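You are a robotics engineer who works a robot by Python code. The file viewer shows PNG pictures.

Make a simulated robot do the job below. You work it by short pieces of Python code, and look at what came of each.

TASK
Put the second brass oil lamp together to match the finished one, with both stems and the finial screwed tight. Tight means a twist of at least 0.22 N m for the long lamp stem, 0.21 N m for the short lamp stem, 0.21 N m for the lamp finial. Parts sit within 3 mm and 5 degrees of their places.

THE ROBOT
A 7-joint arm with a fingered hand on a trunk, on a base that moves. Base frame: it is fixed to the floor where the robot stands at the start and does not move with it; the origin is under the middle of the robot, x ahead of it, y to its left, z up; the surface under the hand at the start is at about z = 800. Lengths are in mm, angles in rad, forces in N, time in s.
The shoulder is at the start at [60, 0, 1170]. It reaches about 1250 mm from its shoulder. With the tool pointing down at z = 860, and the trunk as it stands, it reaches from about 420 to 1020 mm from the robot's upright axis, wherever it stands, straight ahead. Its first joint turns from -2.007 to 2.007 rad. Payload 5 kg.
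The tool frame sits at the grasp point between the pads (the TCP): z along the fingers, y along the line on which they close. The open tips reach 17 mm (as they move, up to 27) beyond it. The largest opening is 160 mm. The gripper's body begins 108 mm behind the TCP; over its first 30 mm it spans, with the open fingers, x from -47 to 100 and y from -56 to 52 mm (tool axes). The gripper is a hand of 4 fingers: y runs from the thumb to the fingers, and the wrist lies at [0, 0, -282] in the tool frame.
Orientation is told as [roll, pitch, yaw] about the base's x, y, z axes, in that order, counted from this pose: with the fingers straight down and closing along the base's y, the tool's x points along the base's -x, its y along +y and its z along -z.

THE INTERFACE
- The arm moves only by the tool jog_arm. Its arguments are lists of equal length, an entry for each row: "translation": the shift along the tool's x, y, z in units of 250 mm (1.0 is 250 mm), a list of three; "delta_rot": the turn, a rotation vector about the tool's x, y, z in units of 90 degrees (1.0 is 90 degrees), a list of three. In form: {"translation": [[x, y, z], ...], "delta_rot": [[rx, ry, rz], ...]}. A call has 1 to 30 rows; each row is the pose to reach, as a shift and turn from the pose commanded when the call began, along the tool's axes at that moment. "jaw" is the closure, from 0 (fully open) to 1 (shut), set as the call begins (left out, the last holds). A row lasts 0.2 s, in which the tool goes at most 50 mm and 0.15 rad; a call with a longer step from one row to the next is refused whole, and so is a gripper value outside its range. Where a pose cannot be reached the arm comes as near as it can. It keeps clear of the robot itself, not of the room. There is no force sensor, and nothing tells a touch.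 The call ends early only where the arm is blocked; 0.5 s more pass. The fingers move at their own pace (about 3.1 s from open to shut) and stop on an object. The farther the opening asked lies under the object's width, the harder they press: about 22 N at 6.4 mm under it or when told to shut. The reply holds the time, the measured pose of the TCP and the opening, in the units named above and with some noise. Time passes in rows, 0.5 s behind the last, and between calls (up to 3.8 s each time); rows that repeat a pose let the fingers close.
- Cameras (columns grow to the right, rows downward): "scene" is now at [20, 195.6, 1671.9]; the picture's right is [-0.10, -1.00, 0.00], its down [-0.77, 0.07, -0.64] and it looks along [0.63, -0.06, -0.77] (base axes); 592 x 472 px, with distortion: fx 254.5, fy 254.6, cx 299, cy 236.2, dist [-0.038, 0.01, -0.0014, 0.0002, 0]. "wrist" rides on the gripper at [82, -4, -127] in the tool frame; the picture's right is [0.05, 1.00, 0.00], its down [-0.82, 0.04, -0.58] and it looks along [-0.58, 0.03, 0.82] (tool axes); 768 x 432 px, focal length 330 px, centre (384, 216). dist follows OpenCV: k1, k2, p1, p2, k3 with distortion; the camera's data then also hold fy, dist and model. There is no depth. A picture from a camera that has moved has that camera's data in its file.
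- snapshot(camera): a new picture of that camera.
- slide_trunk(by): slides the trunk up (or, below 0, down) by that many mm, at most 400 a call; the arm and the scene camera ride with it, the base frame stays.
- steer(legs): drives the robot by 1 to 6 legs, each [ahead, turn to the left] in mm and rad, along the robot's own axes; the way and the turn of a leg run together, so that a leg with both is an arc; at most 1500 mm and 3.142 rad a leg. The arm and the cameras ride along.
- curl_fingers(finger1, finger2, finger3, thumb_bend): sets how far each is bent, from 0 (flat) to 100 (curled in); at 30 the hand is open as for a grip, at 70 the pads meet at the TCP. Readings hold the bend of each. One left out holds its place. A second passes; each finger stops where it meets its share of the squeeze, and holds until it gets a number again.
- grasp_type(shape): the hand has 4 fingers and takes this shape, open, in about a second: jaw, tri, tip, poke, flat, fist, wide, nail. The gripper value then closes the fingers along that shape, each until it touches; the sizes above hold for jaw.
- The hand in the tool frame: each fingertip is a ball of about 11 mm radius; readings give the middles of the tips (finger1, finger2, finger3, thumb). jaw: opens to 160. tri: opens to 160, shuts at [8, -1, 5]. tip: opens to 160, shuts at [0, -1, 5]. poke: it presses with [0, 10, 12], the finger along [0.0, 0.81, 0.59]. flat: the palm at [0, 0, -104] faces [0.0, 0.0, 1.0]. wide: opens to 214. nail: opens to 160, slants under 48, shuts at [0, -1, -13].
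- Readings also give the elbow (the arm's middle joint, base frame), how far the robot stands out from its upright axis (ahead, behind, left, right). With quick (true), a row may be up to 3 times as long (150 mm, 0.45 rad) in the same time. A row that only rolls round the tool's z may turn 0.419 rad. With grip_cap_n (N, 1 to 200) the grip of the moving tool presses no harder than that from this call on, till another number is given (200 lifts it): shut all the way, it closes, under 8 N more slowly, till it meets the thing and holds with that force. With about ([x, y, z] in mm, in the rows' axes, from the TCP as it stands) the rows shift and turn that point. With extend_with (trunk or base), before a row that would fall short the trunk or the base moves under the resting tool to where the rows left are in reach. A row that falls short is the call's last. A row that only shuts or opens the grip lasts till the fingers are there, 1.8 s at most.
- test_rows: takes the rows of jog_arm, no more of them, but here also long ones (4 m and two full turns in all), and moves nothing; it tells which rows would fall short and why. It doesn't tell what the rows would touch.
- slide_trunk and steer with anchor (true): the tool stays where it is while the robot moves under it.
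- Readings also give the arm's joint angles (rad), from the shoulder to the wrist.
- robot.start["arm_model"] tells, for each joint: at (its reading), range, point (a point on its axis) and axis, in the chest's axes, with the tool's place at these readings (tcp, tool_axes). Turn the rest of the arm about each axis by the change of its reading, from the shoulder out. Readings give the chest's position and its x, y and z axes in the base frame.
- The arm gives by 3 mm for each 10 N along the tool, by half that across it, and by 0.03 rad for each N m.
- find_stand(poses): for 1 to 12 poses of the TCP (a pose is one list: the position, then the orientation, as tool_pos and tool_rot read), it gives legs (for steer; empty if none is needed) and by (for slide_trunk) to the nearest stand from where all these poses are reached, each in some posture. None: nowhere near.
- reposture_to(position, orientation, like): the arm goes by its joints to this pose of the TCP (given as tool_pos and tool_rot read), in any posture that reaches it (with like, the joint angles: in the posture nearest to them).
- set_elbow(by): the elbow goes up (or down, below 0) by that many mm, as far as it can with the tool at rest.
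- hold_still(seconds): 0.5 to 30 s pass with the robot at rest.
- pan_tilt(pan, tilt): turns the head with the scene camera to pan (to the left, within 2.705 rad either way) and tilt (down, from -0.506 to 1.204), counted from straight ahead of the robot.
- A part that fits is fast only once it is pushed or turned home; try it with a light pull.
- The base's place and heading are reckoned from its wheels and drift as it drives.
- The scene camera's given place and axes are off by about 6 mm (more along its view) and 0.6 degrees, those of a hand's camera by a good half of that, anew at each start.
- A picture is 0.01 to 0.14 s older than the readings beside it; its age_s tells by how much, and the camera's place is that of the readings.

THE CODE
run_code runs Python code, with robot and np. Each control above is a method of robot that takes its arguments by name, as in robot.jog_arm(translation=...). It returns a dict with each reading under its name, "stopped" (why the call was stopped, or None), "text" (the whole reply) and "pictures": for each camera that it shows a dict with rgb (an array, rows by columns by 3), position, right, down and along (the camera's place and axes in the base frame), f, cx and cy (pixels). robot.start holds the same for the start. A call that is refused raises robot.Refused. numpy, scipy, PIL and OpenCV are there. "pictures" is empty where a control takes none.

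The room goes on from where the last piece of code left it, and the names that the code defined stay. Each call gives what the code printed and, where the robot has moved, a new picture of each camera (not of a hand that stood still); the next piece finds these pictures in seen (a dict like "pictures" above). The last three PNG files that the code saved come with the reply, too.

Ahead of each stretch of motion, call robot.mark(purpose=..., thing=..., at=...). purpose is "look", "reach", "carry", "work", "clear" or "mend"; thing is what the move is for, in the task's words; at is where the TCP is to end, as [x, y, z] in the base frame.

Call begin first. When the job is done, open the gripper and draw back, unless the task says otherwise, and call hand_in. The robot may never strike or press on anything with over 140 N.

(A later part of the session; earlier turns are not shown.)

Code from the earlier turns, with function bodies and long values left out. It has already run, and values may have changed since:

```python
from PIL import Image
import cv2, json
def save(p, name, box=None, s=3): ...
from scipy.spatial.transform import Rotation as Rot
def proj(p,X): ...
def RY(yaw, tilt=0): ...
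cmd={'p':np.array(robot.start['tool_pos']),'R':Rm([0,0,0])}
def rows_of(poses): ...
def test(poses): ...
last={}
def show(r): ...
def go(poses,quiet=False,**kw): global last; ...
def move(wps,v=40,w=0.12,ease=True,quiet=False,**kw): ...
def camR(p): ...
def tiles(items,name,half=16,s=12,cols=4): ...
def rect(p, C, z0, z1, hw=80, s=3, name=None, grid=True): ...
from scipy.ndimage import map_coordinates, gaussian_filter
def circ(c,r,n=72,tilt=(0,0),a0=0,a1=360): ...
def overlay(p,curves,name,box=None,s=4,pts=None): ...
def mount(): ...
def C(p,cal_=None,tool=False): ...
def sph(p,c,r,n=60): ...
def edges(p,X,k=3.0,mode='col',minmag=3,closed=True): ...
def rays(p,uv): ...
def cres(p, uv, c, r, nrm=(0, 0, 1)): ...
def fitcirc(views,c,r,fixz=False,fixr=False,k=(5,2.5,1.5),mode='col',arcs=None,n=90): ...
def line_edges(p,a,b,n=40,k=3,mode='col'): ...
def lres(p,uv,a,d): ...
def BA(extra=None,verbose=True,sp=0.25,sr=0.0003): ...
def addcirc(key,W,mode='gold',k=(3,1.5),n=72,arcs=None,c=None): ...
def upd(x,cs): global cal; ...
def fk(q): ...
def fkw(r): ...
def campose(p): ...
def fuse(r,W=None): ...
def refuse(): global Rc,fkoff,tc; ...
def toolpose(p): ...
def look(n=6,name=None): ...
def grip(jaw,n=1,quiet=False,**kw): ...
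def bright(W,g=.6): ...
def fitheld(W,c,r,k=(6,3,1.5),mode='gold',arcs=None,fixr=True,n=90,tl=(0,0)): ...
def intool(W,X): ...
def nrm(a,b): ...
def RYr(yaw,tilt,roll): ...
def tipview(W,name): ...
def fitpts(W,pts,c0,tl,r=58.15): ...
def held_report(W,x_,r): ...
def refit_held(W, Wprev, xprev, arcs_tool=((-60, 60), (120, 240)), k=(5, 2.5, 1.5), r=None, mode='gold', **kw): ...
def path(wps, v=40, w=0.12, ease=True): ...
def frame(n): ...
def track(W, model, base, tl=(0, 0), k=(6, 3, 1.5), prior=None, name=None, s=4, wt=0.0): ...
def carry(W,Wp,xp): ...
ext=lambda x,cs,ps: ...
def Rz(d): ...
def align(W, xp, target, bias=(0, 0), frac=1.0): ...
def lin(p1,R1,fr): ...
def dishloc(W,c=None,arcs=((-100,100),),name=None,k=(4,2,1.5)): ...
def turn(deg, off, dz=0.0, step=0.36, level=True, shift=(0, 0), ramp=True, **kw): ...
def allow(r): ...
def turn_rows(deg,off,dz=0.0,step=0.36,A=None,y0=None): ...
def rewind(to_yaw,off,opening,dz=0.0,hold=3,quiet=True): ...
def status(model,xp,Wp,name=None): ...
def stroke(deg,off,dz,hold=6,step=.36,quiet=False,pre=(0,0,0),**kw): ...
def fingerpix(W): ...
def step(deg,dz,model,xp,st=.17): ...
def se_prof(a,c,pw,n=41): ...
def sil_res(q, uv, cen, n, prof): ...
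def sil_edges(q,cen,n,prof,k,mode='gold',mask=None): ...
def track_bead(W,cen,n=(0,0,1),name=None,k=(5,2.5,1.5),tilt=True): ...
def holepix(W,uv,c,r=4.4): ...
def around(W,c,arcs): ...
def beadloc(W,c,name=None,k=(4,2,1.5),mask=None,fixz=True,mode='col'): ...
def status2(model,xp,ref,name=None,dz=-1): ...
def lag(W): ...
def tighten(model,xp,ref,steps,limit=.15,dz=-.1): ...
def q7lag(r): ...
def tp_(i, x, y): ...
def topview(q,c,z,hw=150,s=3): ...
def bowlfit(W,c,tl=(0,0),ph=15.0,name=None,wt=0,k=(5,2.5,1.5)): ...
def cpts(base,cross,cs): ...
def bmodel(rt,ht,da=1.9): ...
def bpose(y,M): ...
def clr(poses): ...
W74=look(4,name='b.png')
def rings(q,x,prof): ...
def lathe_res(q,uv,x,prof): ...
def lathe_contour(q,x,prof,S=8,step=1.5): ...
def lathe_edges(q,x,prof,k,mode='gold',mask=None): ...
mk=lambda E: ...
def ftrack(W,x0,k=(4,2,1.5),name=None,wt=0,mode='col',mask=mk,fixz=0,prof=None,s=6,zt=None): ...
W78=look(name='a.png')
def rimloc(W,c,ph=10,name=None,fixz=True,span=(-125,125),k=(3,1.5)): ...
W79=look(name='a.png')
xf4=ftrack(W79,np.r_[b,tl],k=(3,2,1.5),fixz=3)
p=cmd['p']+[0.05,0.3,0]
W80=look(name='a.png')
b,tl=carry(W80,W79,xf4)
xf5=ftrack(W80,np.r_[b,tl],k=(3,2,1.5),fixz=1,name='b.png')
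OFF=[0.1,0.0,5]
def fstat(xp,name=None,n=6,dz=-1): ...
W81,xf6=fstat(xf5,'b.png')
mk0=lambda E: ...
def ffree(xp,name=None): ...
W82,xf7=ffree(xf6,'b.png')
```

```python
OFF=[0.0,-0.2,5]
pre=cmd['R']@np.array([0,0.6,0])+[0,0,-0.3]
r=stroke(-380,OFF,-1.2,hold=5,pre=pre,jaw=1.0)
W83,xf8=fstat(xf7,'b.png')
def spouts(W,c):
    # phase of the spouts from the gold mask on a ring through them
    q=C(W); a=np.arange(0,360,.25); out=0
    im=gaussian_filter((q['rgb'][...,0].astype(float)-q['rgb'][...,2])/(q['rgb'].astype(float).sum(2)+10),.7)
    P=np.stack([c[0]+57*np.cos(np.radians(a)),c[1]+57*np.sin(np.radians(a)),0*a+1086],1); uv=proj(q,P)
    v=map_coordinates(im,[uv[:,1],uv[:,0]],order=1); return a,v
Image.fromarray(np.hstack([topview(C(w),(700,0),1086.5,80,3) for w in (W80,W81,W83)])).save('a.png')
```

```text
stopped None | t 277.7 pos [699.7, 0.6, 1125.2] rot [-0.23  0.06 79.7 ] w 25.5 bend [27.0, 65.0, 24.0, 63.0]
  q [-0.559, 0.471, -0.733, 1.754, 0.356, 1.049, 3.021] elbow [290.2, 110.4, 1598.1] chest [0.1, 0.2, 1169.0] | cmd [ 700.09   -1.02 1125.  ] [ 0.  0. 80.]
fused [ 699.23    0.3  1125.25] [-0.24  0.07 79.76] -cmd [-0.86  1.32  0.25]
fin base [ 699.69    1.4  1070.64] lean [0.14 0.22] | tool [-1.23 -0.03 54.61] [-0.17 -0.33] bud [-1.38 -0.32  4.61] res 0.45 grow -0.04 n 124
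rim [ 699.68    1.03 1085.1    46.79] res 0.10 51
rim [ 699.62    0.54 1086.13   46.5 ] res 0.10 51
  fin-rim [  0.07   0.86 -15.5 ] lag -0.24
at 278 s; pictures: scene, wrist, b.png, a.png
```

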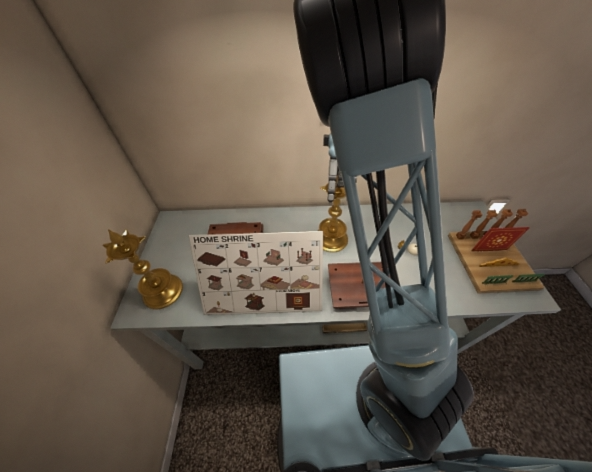

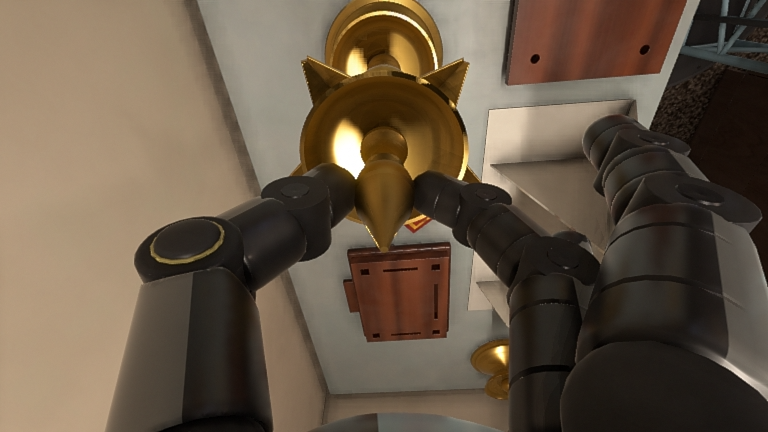

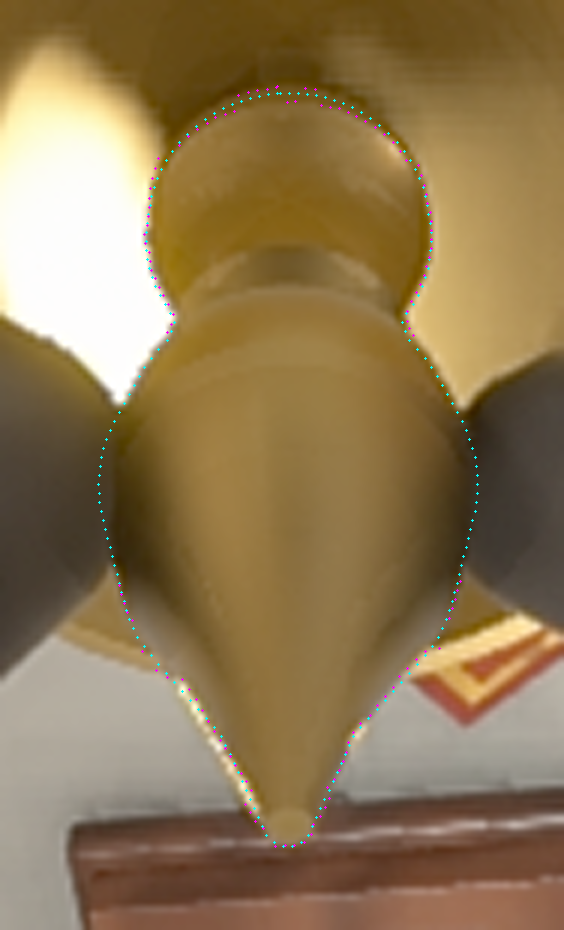

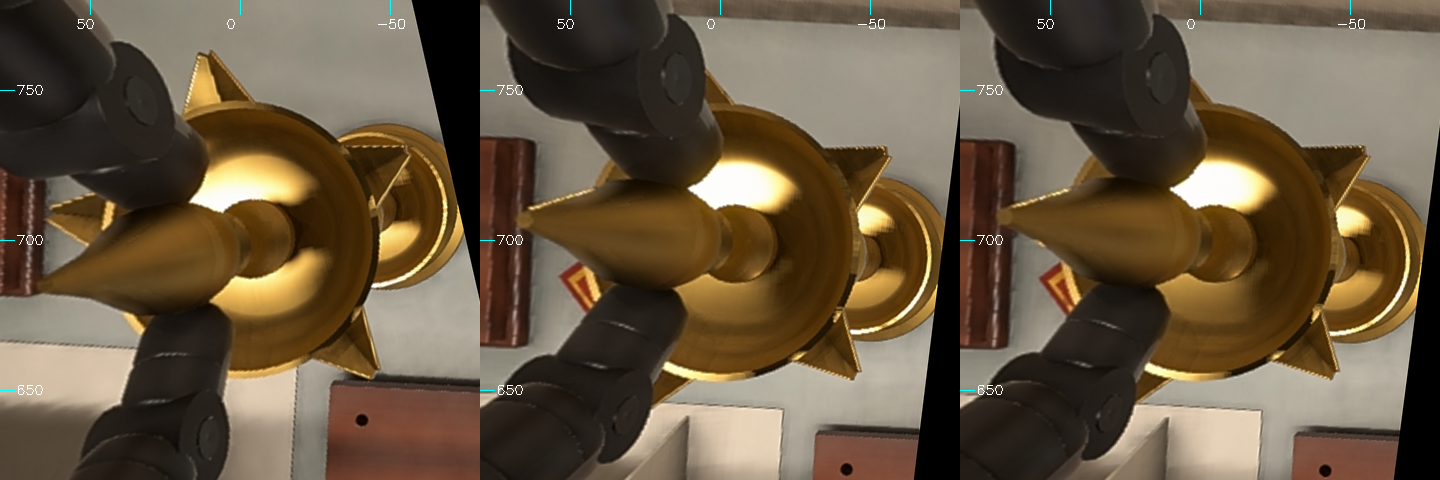

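```python
r=rewind(100,OFF,42,dz=0.1,quiet=False)
W84,xf9=ffree(xf8,'b.png')
ims=[cv2.resize(bright(w)['rgb'][100:260,345:425],None,fx=6,fy=6,interpolation=cv2.INTER_CUBIC) for w in (W80,W82,W84)]
Image.fromarray(np.hstack(ims)).save('a.png')
```

```text
stopped None | t 284.9 pos [698.9, 0.3, 1124.9] rot [ 0.11  0.11 99.81] w 44.1 bend [2.0, 59.0, 2.0, 59.0]
  q [0.562, 0.478, 0.744, 1.752, -0.368, 1.056, -3.004] elbow [296.4, -112.0, 1598.9] chest [0.1, 0.4, 1168.7] | cmd [ 700.09   -1.09 1125.1 ] [  0.   0. 100.]
fused [ 699.01    0.38 1124.3 ] [ 0.08  0.14 99.91] -cmd [-1.09  1.46 -0.8 ]
fin base [ 699.82   -0.09 1071.72] lean [-0.04  0.31] | tool [ 0.47 -0.79 52.59] [-0.17  0.06] bud [ 0.32 -0.74  2.59] res 0.15 grow -0.11 n 166
rim [ 700.04    0.07 1086.48   46.5 ] res 0.08 48
  fin-rim [ -0.22  -0.16 -14.77] lag -0.09
at 285 s; pictures: scene, wrist, b.png, a.png
```

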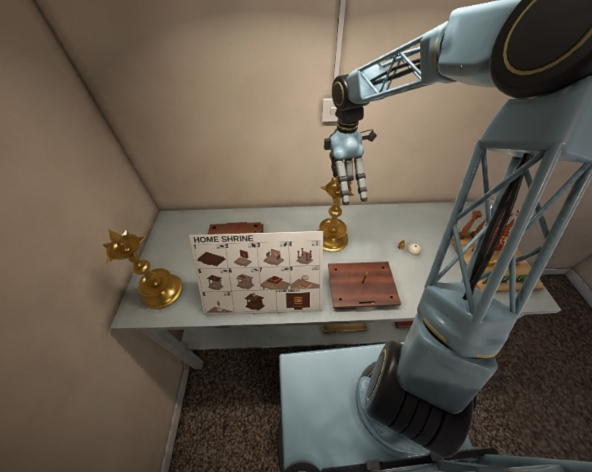

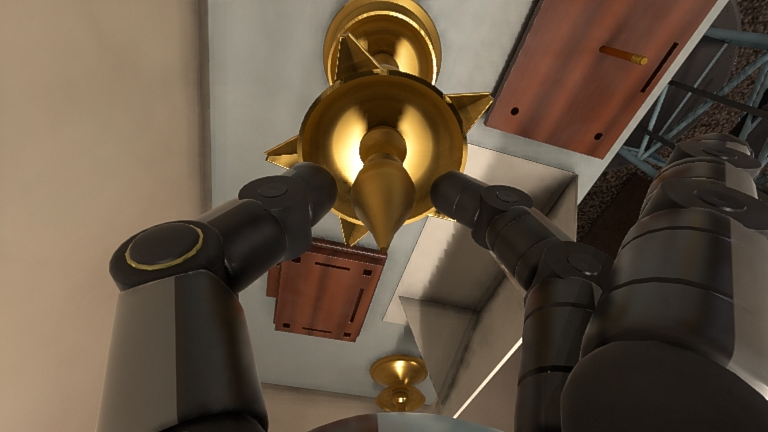

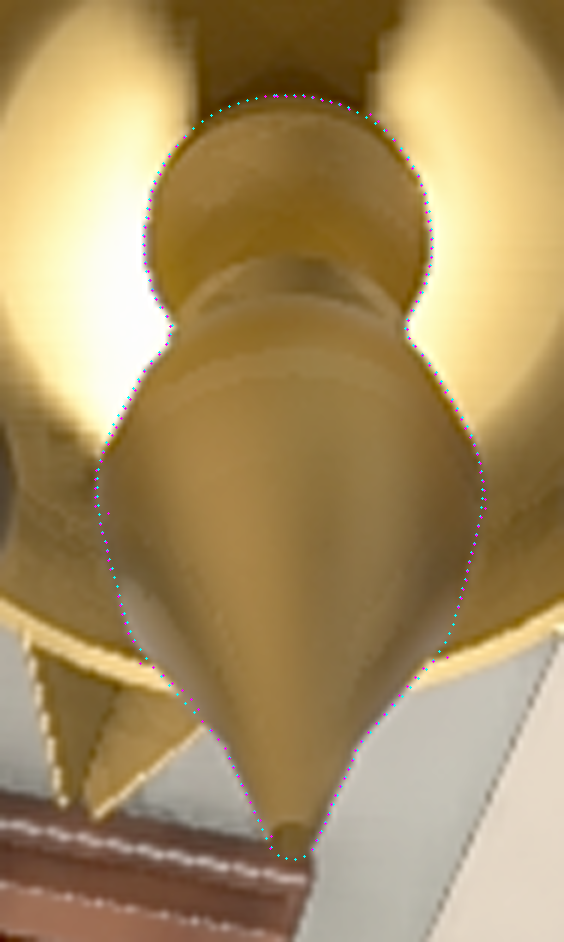

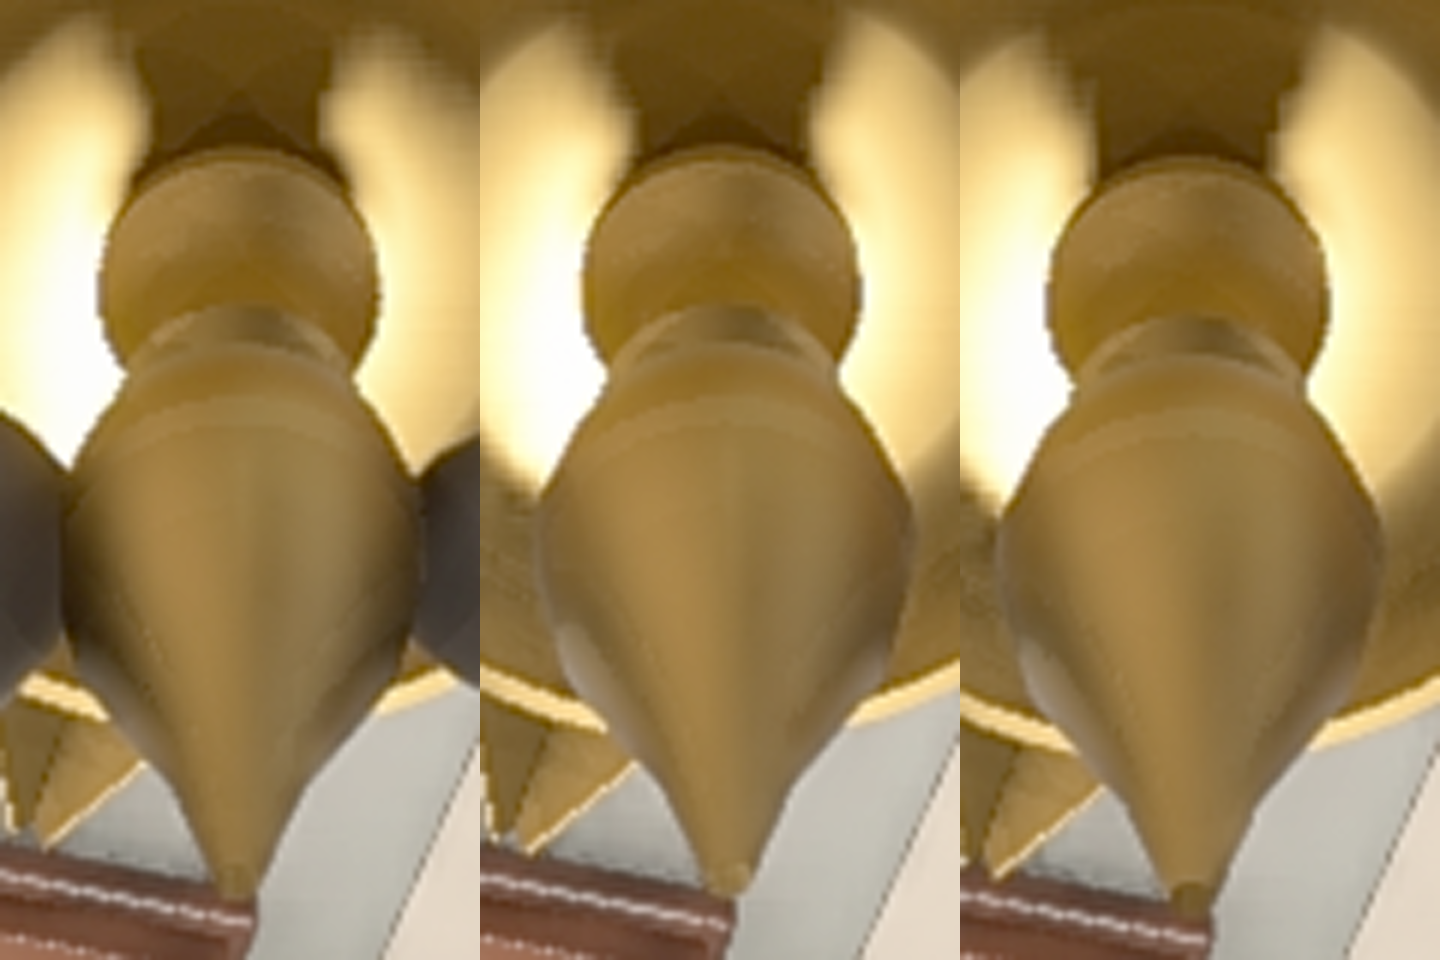

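```python
OFF=[0.0,-0.7,5]
r=stroke(-380,OFF,-1.2,hold=5,pre=(0.1,-0.2,0.9),jaw=1.0)
W85,xf10=fstat(xf9,'b.png')
Image.fromarray(np.hstack([topview(C(w),(700,0),1086.5,80,3) for w in (W81,W83,W85)])).save('a.png')
```

```text
stopped None | t 291.8 pos [699.0, 0.3, 1124.8] rot [-0.11 -0.34 79.87] w 25.1 bend [26.0, 65.0, 27.0, 63.0]
  q [-0.552, 0.475, -0.73, 1.754, 0.367, 1.051, 3.011] elbow [294.0, 108.2, 1602.3] chest [-0.3, 0.4, 1169.0] | cmd [ 700.19   -1.04 1124.8 ] [ 0.  0. 80.]
fused [ 699.21    0.38 1123.7 ] [-0.06 -0.39 79.88] -cmd [-0.99  1.43 -1.1 ]
fin base [ 699.93    0.36 1070.23] lean [ 0.09 -0.15] | tool [ 0.26 -0.66 53.47] [-0.26 -0.18] bud [ 0.03 -0.81  3.47] res 0.42 grow -0.08 n 125
rim [ 699.96    0.23 1085.1    46.65] res 0.11 53
rim [ 699.93   -0.03 1085.65   46.5 ] res 0.11 53
  fin-rim [  0.     0.4  -15.42] lag -0.12
at 292 s; pictures: scene, wrist, b.png, a.png
```

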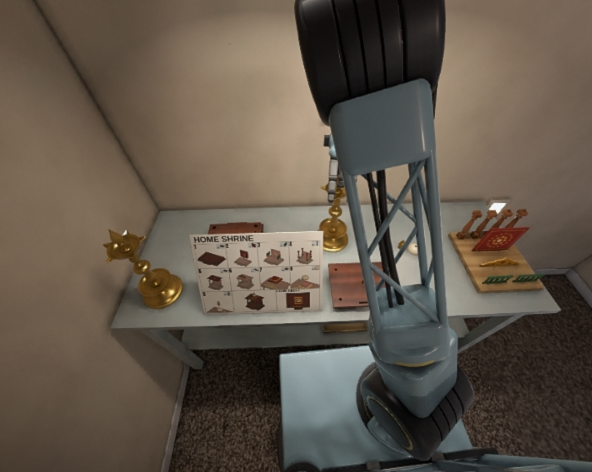

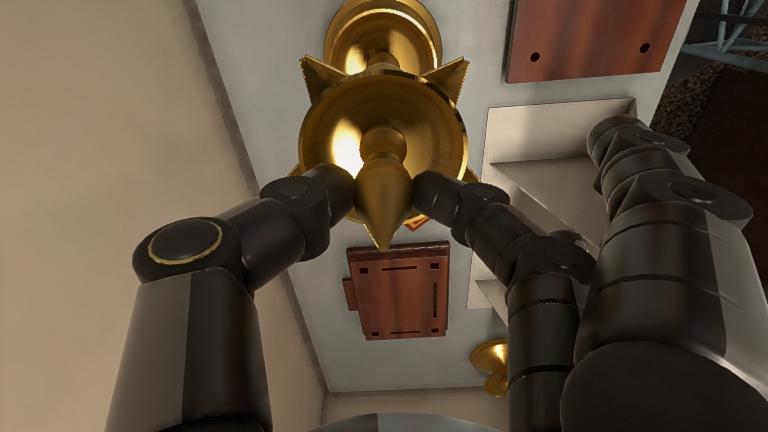

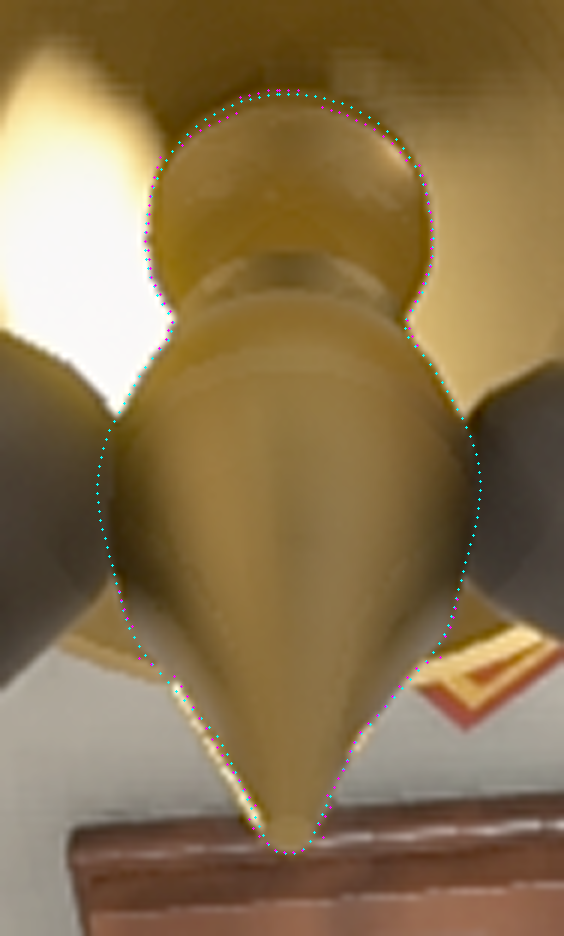

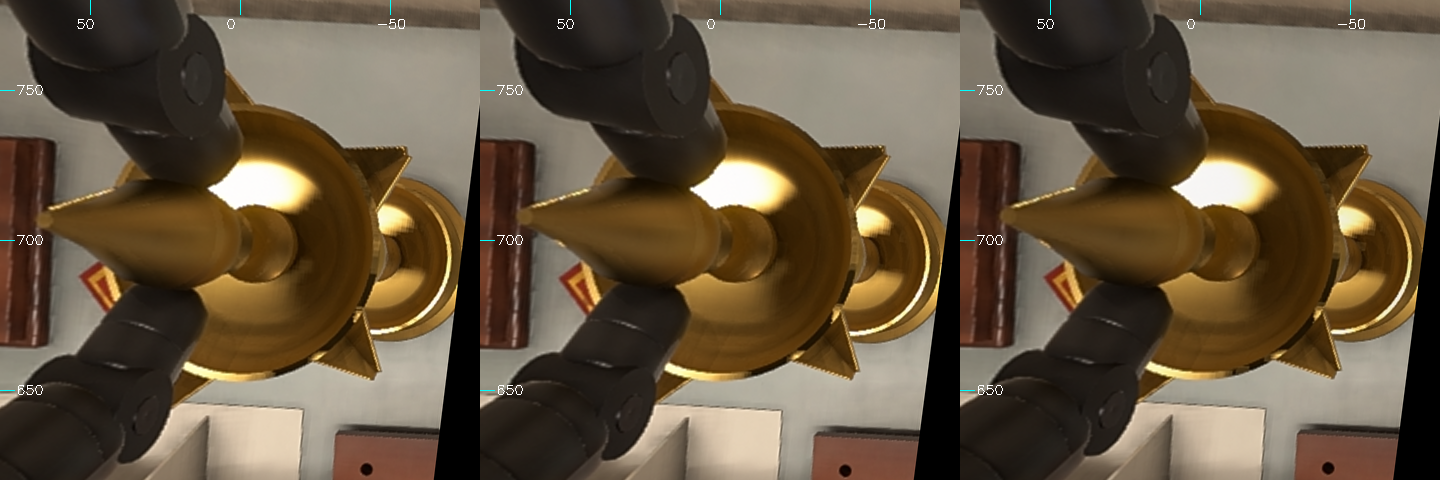

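```python
def phase(W,c=None,p0=10,span=36):
    q=C(W); g=q['rgb'].astype(float); G=np.sqrt(sum(gaussian_filter(g[...,i],.8,order=o)**2 for i in range(3) for o in((0,1),(1,0)))); G=np.minimum(G,25)
    c=np.array([699.8,.3]) if c is None else c[:2]; t=np.linspace(.15,.95,14)[:,None]; sc=[]; ph=np.arange(p0-span,p0+span,.1)
    L=np.vstack([(1-t)*np.array([45.1,s*11.2,1085.1])+t*np.array([64.5,s*2.3,1086.9]) for s in(1,-1)])
    L=np.vstack([Rot.from_rotvec([0,0,np.radians(72*j)]).apply(L) for j in range(5)])
    for a in ph:
        uv=proj(q,Rot.from_rotvec([0,0,np.radians(a)]).apply(L)+[c[0],c[1],0]); sc.append(map_coordinates(G,[uv[:,1],uv[:,0]],order=1).mean())
    return ph[int(np.argmax(gaussian_filter(np.array(sc),4)))]
print([round(phase(w),1) for w in (W74,W78,W80,W81,W83,W84,W85)])
r=rewind(100,OFF,42,dz=0.1,quiet=True)
W86,xf11=ffree(xf10)
r=stroke(-180,OFF,-0.8,hold=5,pre=(0,0,0),jaw=1.0)
W87,xf12=fstat(xf11,'b.png',dz=-.5); print('phase',phase(W86),phase(W87))
```

```text
[np.float64(9.9), np.float64(9.9), np.float64(9.9), np.float64(9.8), np.float64(10.0), np.float64(9.8), np.float64(10.1)]
fused [ 699.31   -0.64 1123.92] [ 0.04  0.07 99.97] -cmd [-0.89  0.65 -0.98]
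fin base [ 700.16   -0.53 1070.69] lean [-0.07  0.16] | tool [-0.02 -0.89 53.23] [-0.1   0.08] bud [-0.11 -0.82  3.23] res 0.12 grow -0.18 n 160
rim [ 700.35   -0.32 1086.01   46.5 ] res 0.09 49
  fin-rim [ -0.19  -0.21 -15.32] lag -0.03
stopped None | t 303.6 pos [700.6, 0.3, 1124.0] rot [  0.06   0.17 -79.81] w 25.7 bend [26.0, 65.0, 23.0, 63.0]
  q [0.101, 0.389, 0.127, 1.749, -0.052, 1.007, -0.134] elbow [289.4, -17.1, 1614.5] chest [0.1, 0.4, 1169.0] | cmd [ 701.57   -1.04 1124.1 ] [  0.   0. -80.]
fused [ 700.25   -0.06 1123.68] [  0.02   0.24 -79.76] -cmd [-1.33  0.98 -0.42]
fin base [ 699.43    0.03 1071.47] lean [-0.12  0.29] | tool [ 0.01 -0.8  52.2 ] [ 0.55 -0.05] bud [ 0.49 -0.85  2.2 ] res 0.17 grow -0.16 n 122
rim [ 699.69    1.   1085.1    46.18] res 0.12 35
rim [ 699.82    0.47 1083.93   46.5 ] res 0.12 35
  fin-rim [ -0.4   -0.44 -12.46] lag 0.24
phase 9.800000000000509 9.700000000000507
at 304 s; pictures: scene, wrist, b.png
```

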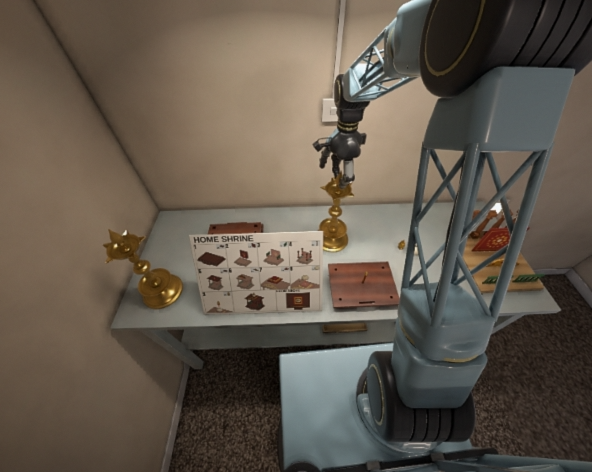

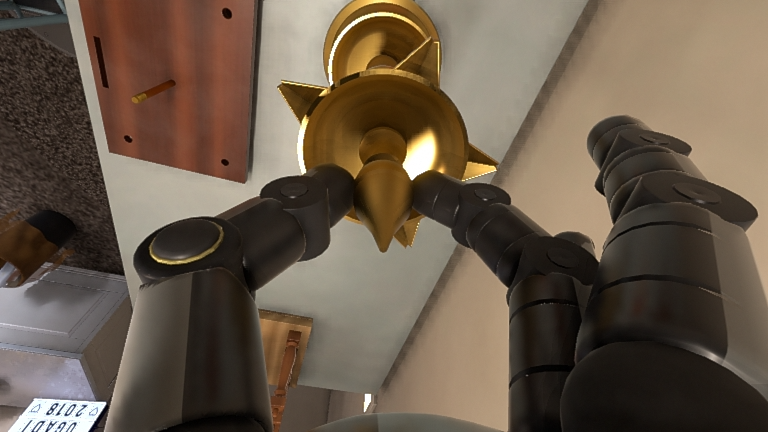

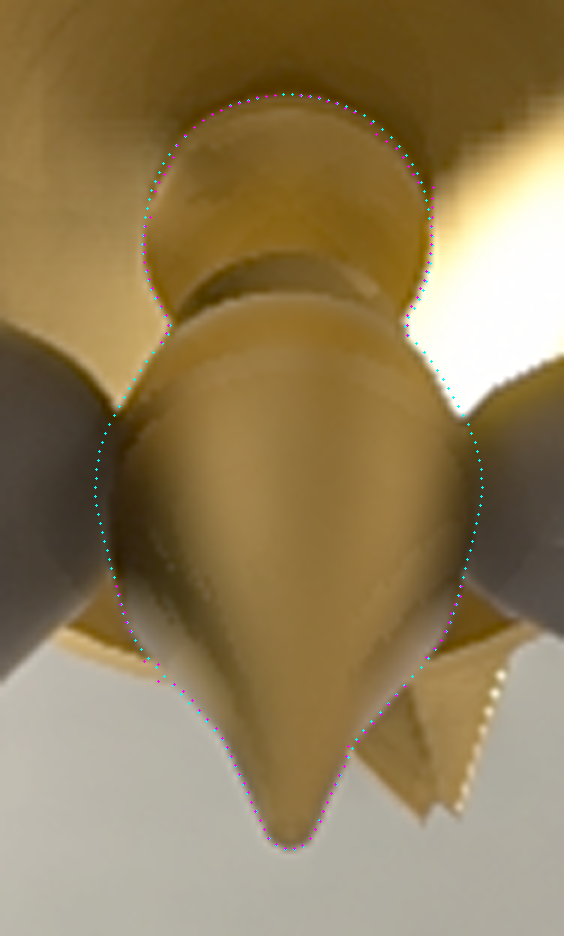

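```python
def tight2(steps,limit,dz=-.1,pre=(0,0,0)):
    for a in steps:
        r=stroke(-a,OFF,dz,hold=0,step=.17,quiet=True,pre=pre); pre=(0,0,0)
        W=look(4); L=lag(W); ph=phase(W)
        print('   yaw',cmd['yaw'],'lag %.2f'%L,'phase %.1f'%ph,'w',r['gripper_width'],r['bend'],r['stopped'],'q7',r['joint angles'][6])
        if L>limit or r['stopped'] or abs(ph-9.9)>1.5: break
    return W
W88=tight2([55,45,35,30,30],.45,pre=(0,0,-2.3))
xf13=ftrack(W88,np.r_[xf12[:3],0,0],k=(5,3,2,1.5),fixz=.2); save(W88,'a.png',None,2)
```

```text
fused [ 700.84   -0.02 1123.2 ] [  -0.11   -0.03 -134.93] -cmd [-0.53  1.64  1.5 ]
   yaw -135 lag 0.07 phase 10.1 w 25.7 [26.0, 65.0, 23.0, 63.0] None q7 0.759
fused [ 700.4    -0.62 1122.14] [   0.07    0.07 -179.99] -cmd [-0.48  1.25  0.54]
   yaw -180 lag 0.01 phase 9.9 w 25.7 [26.0, 65.0, 23.0, 63.0] None q7 1.499
fused [ 699.77   -0.31 1122.54] [ -0.12   0.06 144.91] -cmd [-0.71  1.43  1.04]
   yaw -215 lag -0.09 phase 8.2 w 25.4 [27.0, 65.0, 26.0, 63.0] None q7 2.061
fin base [ 694.8     3.53 1055.34] lean [-4.95  1.43] | tool [-6.34 -0.15 67.2 ] [-4.82  1.56] bud [-10.54   1.21  17.4 ] res 0.37 grow -0.02 n 27
at 309 s; pictures: scene, wrist, a.png
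```

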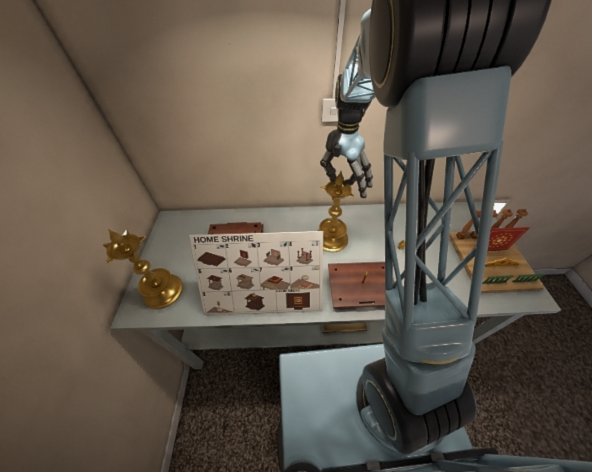

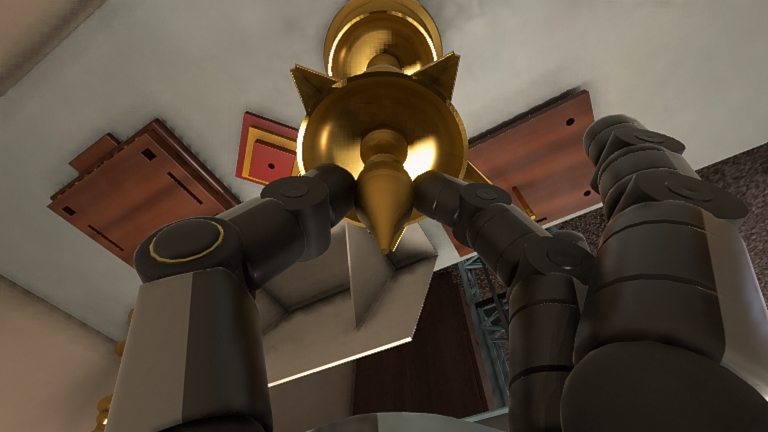

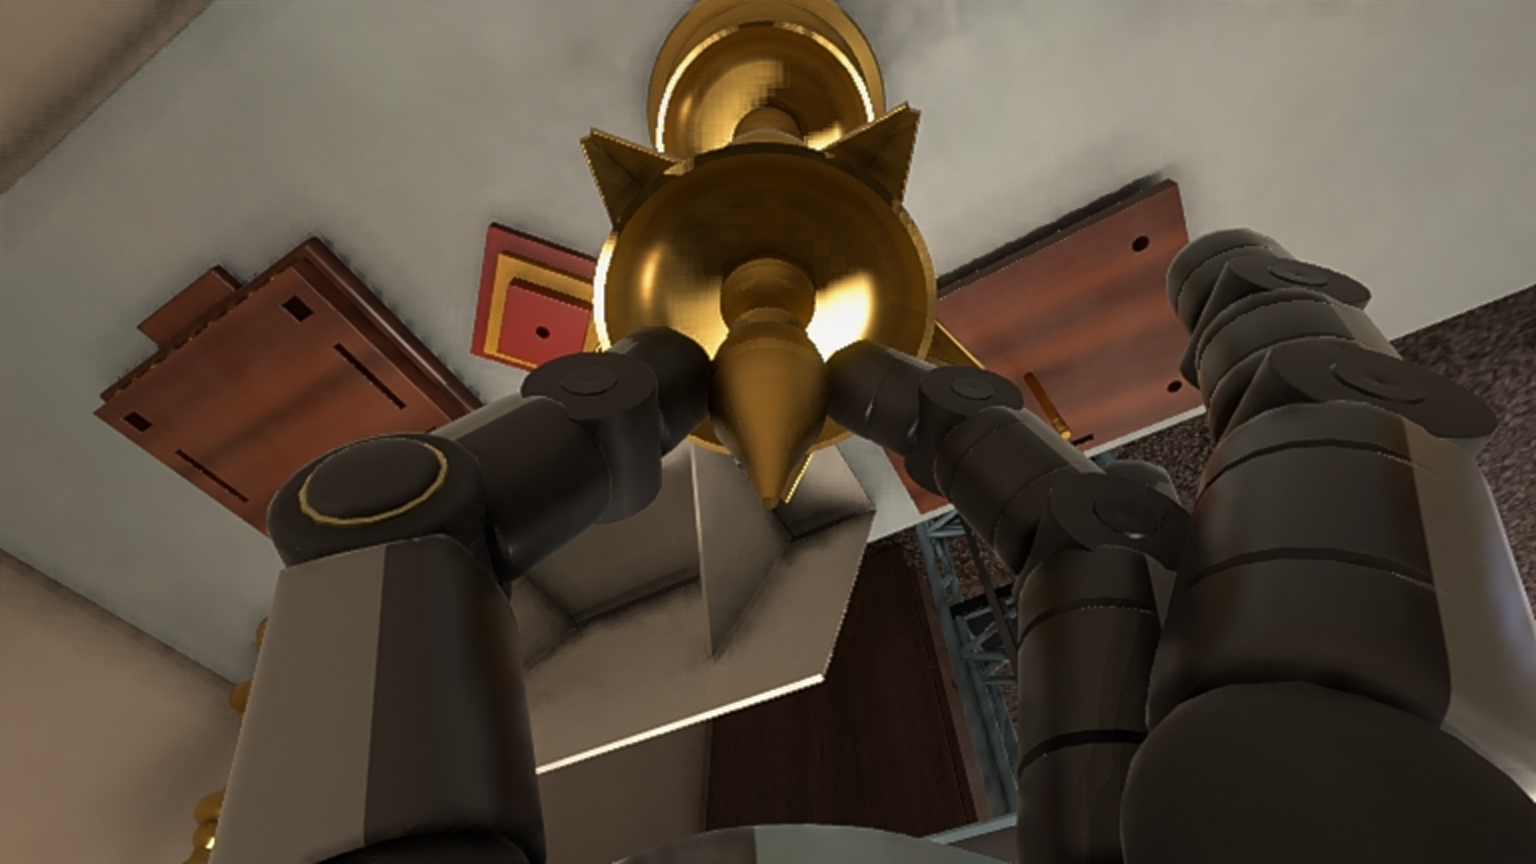

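```python
b,tl=carry(W88,W87,xf12)
xf13=ftrack(W88,np.r_[699.8,0.2,1070.5,0,0],k=(7,4,2,1.5),fixz=1,wt=30,name='b.png')
rm=rimloc(W88,[699.8,0.3,1085.1],ph=8,span=(-110,110)); print('phase',phase(W88,rm))
for a in (12,12):
    W89=tight2([a],9)
    rm=rimloc(W89,[699.8,0.3,1085.1],ph=phase(W89),span=(-110,110)); print('  phase',phase(W89,rm))
    if lag(W89)>.4: break
```

```text
fin base [ 699.3     0.5  1070.37] lean [-1.34  0.02] | tool [-0.9  -0.29 52.18] [-1.05  0.63] bud [-1.82  0.27  2.19] res 0.44 grow -0.18 n 114
rim [ 700.72   -0.87 1085.1    45.33] res 0.32 41
phase 9.2000000000005
fused [ 699.66   -1.02 1122.35] [ -0.02   0.01 133.04] -cmd [-0.71  0.62  0.95]
   yaw -227 lag 0.04 phase 6.4 w 25.3 [27.0, 65.0, 27.0, 63.0] None q7 2.251
rim [ 699.7     0.33 1085.1    46.95] res 0.07 50
  phase 6.100000000000456
fused [ 699.54   -0.37 1122.41] [  0.05  -0.02 121.13] -cmd [-0.74  1.16  1.11]
   yaw -239 lag 0.13 phase 6.2 w 25.4 [27.0, 65.0, 27.0, 63.0] None q7 2.442
rim [ 699.61    0.91 1085.1    46.94] res 0.09 48
  phase 5.900000000000453
at 310 s; pictures: scene, wrist, b.png
```

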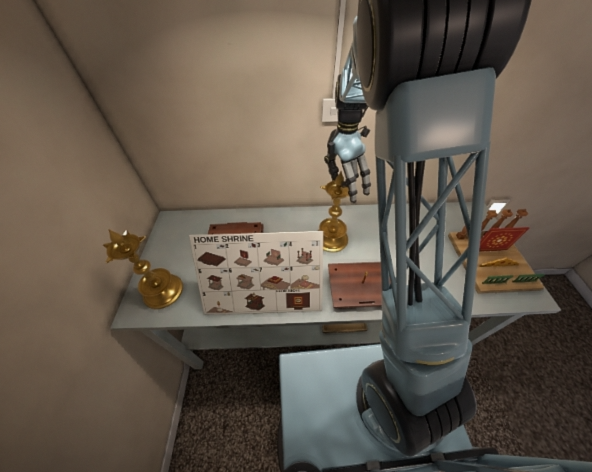

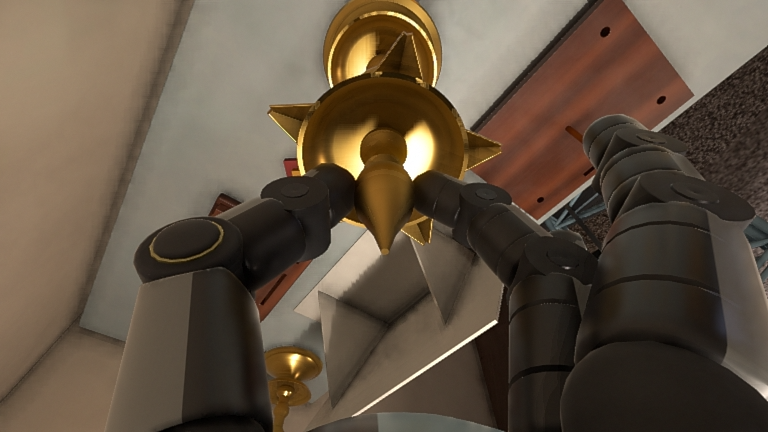

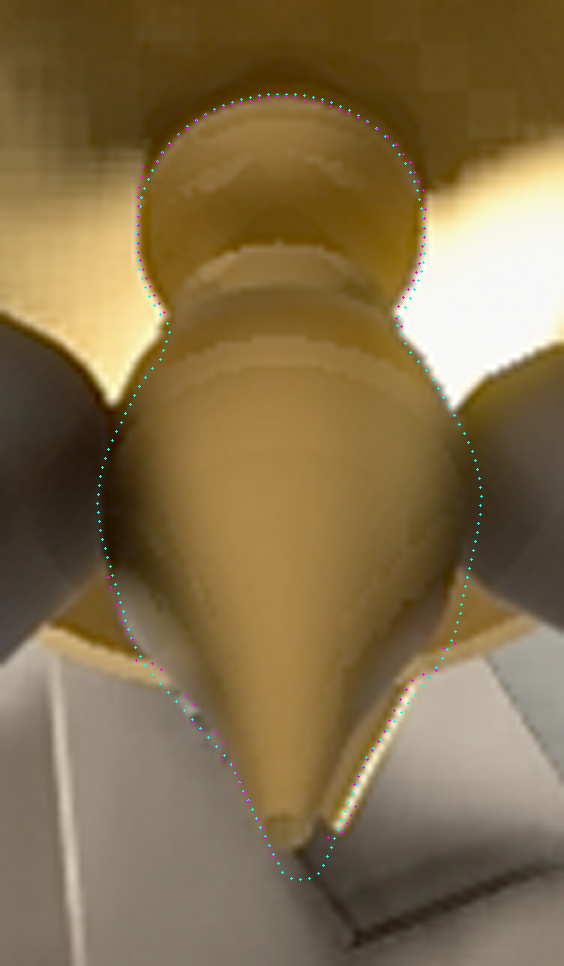

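```python
for a in (10,8,8,7,7):
    W90=tight2([a],9,dz=-.05)
    if lag(W90)>.72 or abs(phase(W90)-6.1)>3: break
print(allow(last))
```

```text
fused [ 699.69   -0.21 1122.42] [  0.14  -0.01 110.99] -cmd [-0.54  1.21  1.17]
   yaw -249 lag -0.01 phase 6.0 w 25.3 [27.0, 65.0, 27.0, 63.0] None q7 2.604
fused [ 699.57   -0.26 1122.52] [  0.18  -0.03 103.08] -cmd [-0.63  1.06  1.32]
   yaw -257 lag 0.08 phase 5.8 w 25.3 [27.0, 65.0, 27.0, 63.0] None q7 2.73
fused [ 699.44   -0.36 1122.22] [ 0.24 -0.05 95.14] -cmd [-0.75  0.87  1.07]
   yaw -265 lag 0.14 phase 5.3 w 25.3 [27.0, 65.0, 27.0, 63.0] None q7 2.854
fused [ 699.49   -0.59 1121.96] [ 0.2  -0.01 87.95] -cmd [-0.69  0.55  0.86]
   yaw -272 lag -0.05 phase 5.5 w 25.4 [27.0, 65.0, 27.0, 63.0] None q7 2.967
fused [ 699.54   -0.58 1122.02] [ 0.18 -0.18 81.23] -cmd [-0.66  0.48  0.97]
   yaw -279 lag 0.23 phase 5.6 w 25.4 [27.0, 65.0, 27.0, 63.0] None q7 3.014
[  30.02 -359.99]
at 313 s; pictures: scene, wrist
```

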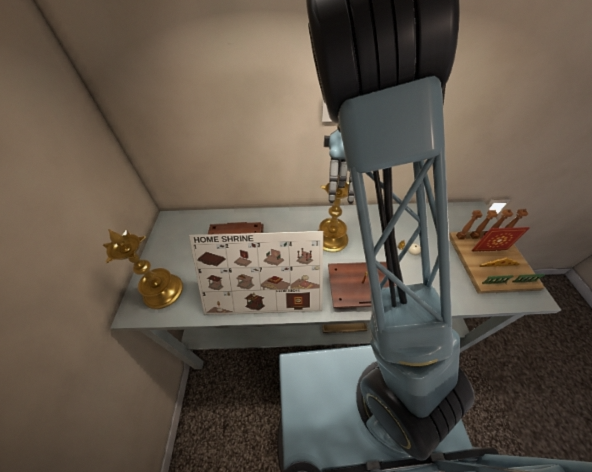

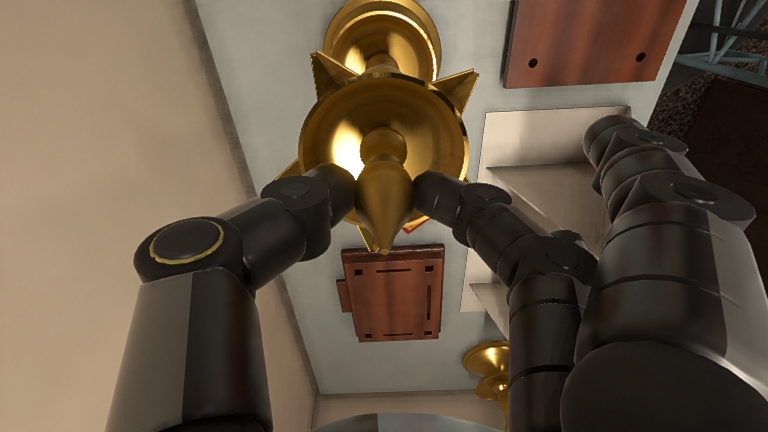

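```python
p=cmd['p']+[0,0,2.4]; R_=cmd['R']
poses=[(p,R_)]*3+turn_rows(-40-cmd['yaw'],OFF,0,step=.38,A=p+R_@np.array(OFF,float))
r=go(poses,jaw=1-42/160); cmd['yaw']=-40
W91=look(); xf14=ftrack(W91,np.r_[699.8,0.2,1070.3,0,0],k=(5,3,2,1.5),fixz=.05,mask=mk0,name='b.png')
ph=phase(W91); rm=rimloc(W91,[699.8,0.3,1085.1],ph=ph,span=(-110,110),fixz=False); print(ph,xf14[:3]-rm[:3],lag(W91))
```

```text
stopped None | t 317.0 pos [700.8, -0.2, 1122.0] rot [ -0.11   0.06 -40.05] w 43.4 bend [3.0, 60.0, 2.0, 59.0]
  q [0.077, 0.389, 0.099, 1.749, -0.045, 1.007, -0.834] elbow [287.3, -13.7, 1614.1] chest [0.3, 0.3, 1168.8] | cmd [ 701.33   -0.63 1123.45] [  0.   0. -40.]
fused [ 700.72   -0.19 1122.64] [ -0.11   0.06 -39.99] -cmd [-0.61  0.44 -0.81]
fin base [ 699.89   -0.65 1070.49] lean [-0.58  0.28] | tool [ 0.29 -0.79 52.15] [ 0.69 -0.27] bud [ 0.89 -1.02  2.16] res 0.27 grow -0.10 n 176
rim [ 698.86    0.6  1086.24   46.5 ] res 0.05 46
5.900000000000453 [  1.02  -1.25 -15.75] 0.010846617006251336
at 317 s; pictures: scene, wrist, b.png
```

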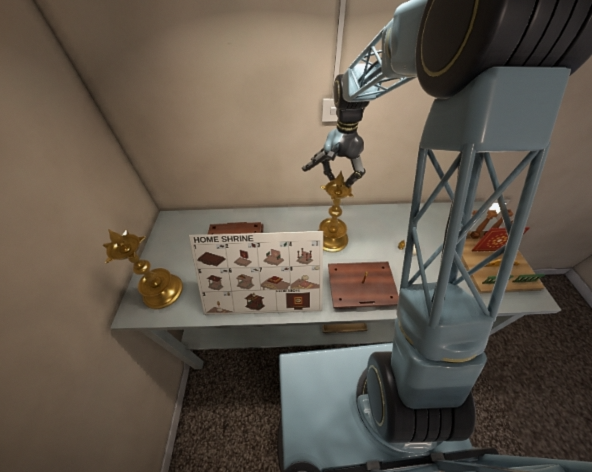

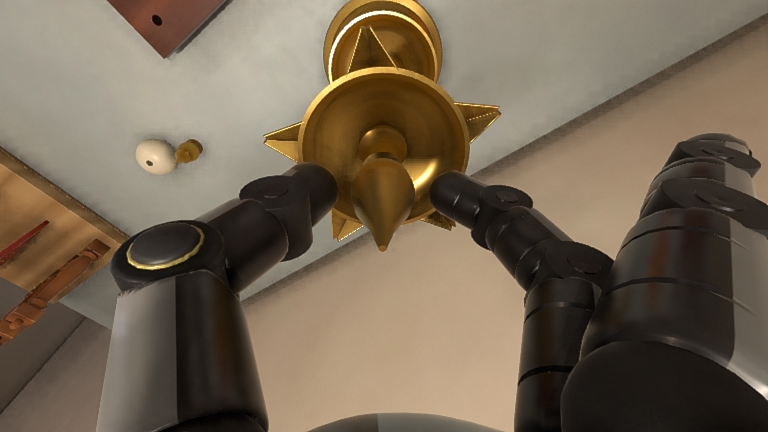

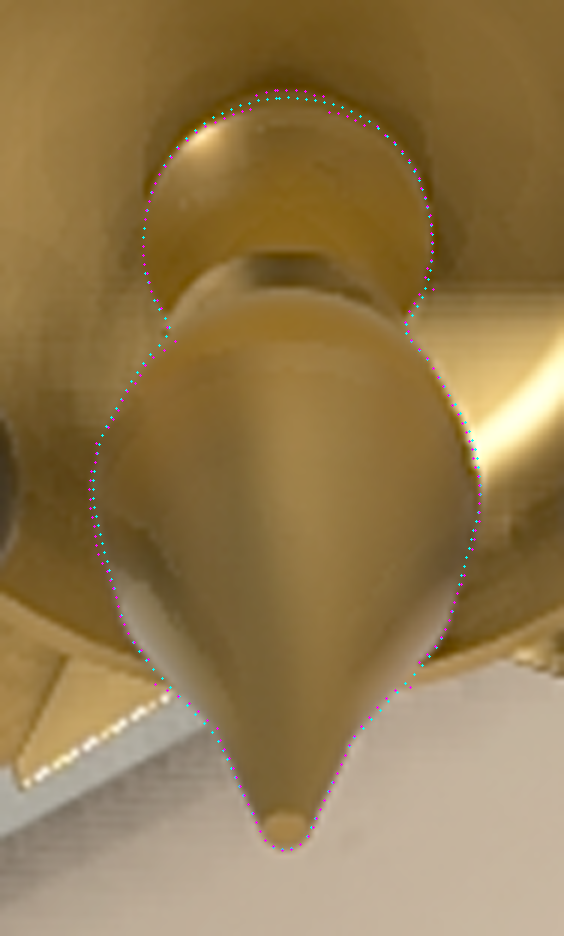

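```python
OFF=[0.1,-0.8,5]
p=cmd['p']+cmd['R']@np.array([0.4,0,0])+[0,0,1.2]
r=go([(p,cmd['R'])]*5,jaw=1.0,quiet=True); pre=(0,0,-2.6)
for a in (20,15,15,15,15,15):
    W92=tight2([a],9,dz=-.05,pre=pre); pre=(0,0,0)
    if lag(W92)>.5 or abs(phase(W92)-5.8)>3: break
```

```text
fused [ 700.07   -0.09 1122.61] [ -0.33   0.09 -59.5 ] -cmd [-1.1   0.52  0.61]
   yaw -60 lag 0.50 phase 5.2 w 27.0 [27.0, 65.0, 27.0, 63.0] None q7 -0.517
at 321 s; pictures: scene, wrist
```

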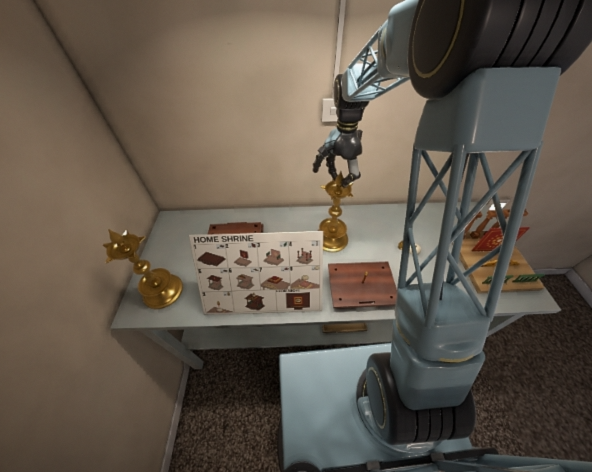

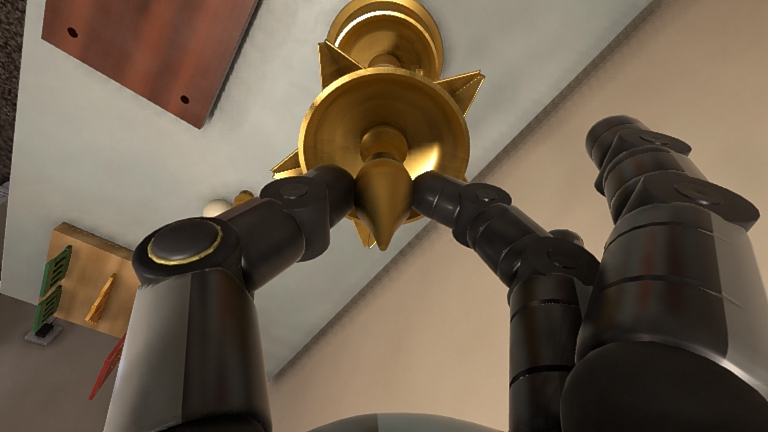

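```python
for a in (8,8,8,8):
    W93=tight2([a],9,dz=-.05)
    if lag(W93)>.78 or abs(phase(W93)-5.3)>3: break
print(last['fingertips']); save(W93,'a.png',None,2)
```

```text
fused [ 699.9     0.21 1122.94] [ -0.12  -0.18 -67.59] -cmd [-1.31  0.92  0.99]
   yaw -68 lag 0.41 phase 5.4 w 27.0 [27.0, 65.0, 27.0, 63.0] None q7 -0.384
fused [ 700.04    0.44 1123.31] [ -0.09   0.16 -75.49] -cmd [-1.19  1.26  1.41]
   yaw -76 lag 0.51 phase 4.9 w 27.0 [27.0, 65.0, 27.0, 63.0] None q7 -0.26
fused [ 700.3    -0.49 1122.85] [ -0.12   0.18 -83.61] -cmd [-0.94  0.44  1.  ]
   yaw -84 lag 0.39 phase 4.8 w 27.0 [27.0, 65.0, 27.0, 63.0] None q7 -0.131
fused [ 700.37   -0.25 1123.24] [ -0.14   0.19 -91.62] -cmd [-0.86  0.8   1.44]
   yaw -92 lag 0.38 phase 4.6 w 27.0 [27.0, 65.0, 27.0, 63.0] None q7 -0.002
[[30.8, 96.4, 4.1], [0.1, 21.1, 5.1], [-29.8, 94.4, 5.3], [0.4, -25.1, 2.7]]
at 324 s; pictures: scene, wrist, a.png
```

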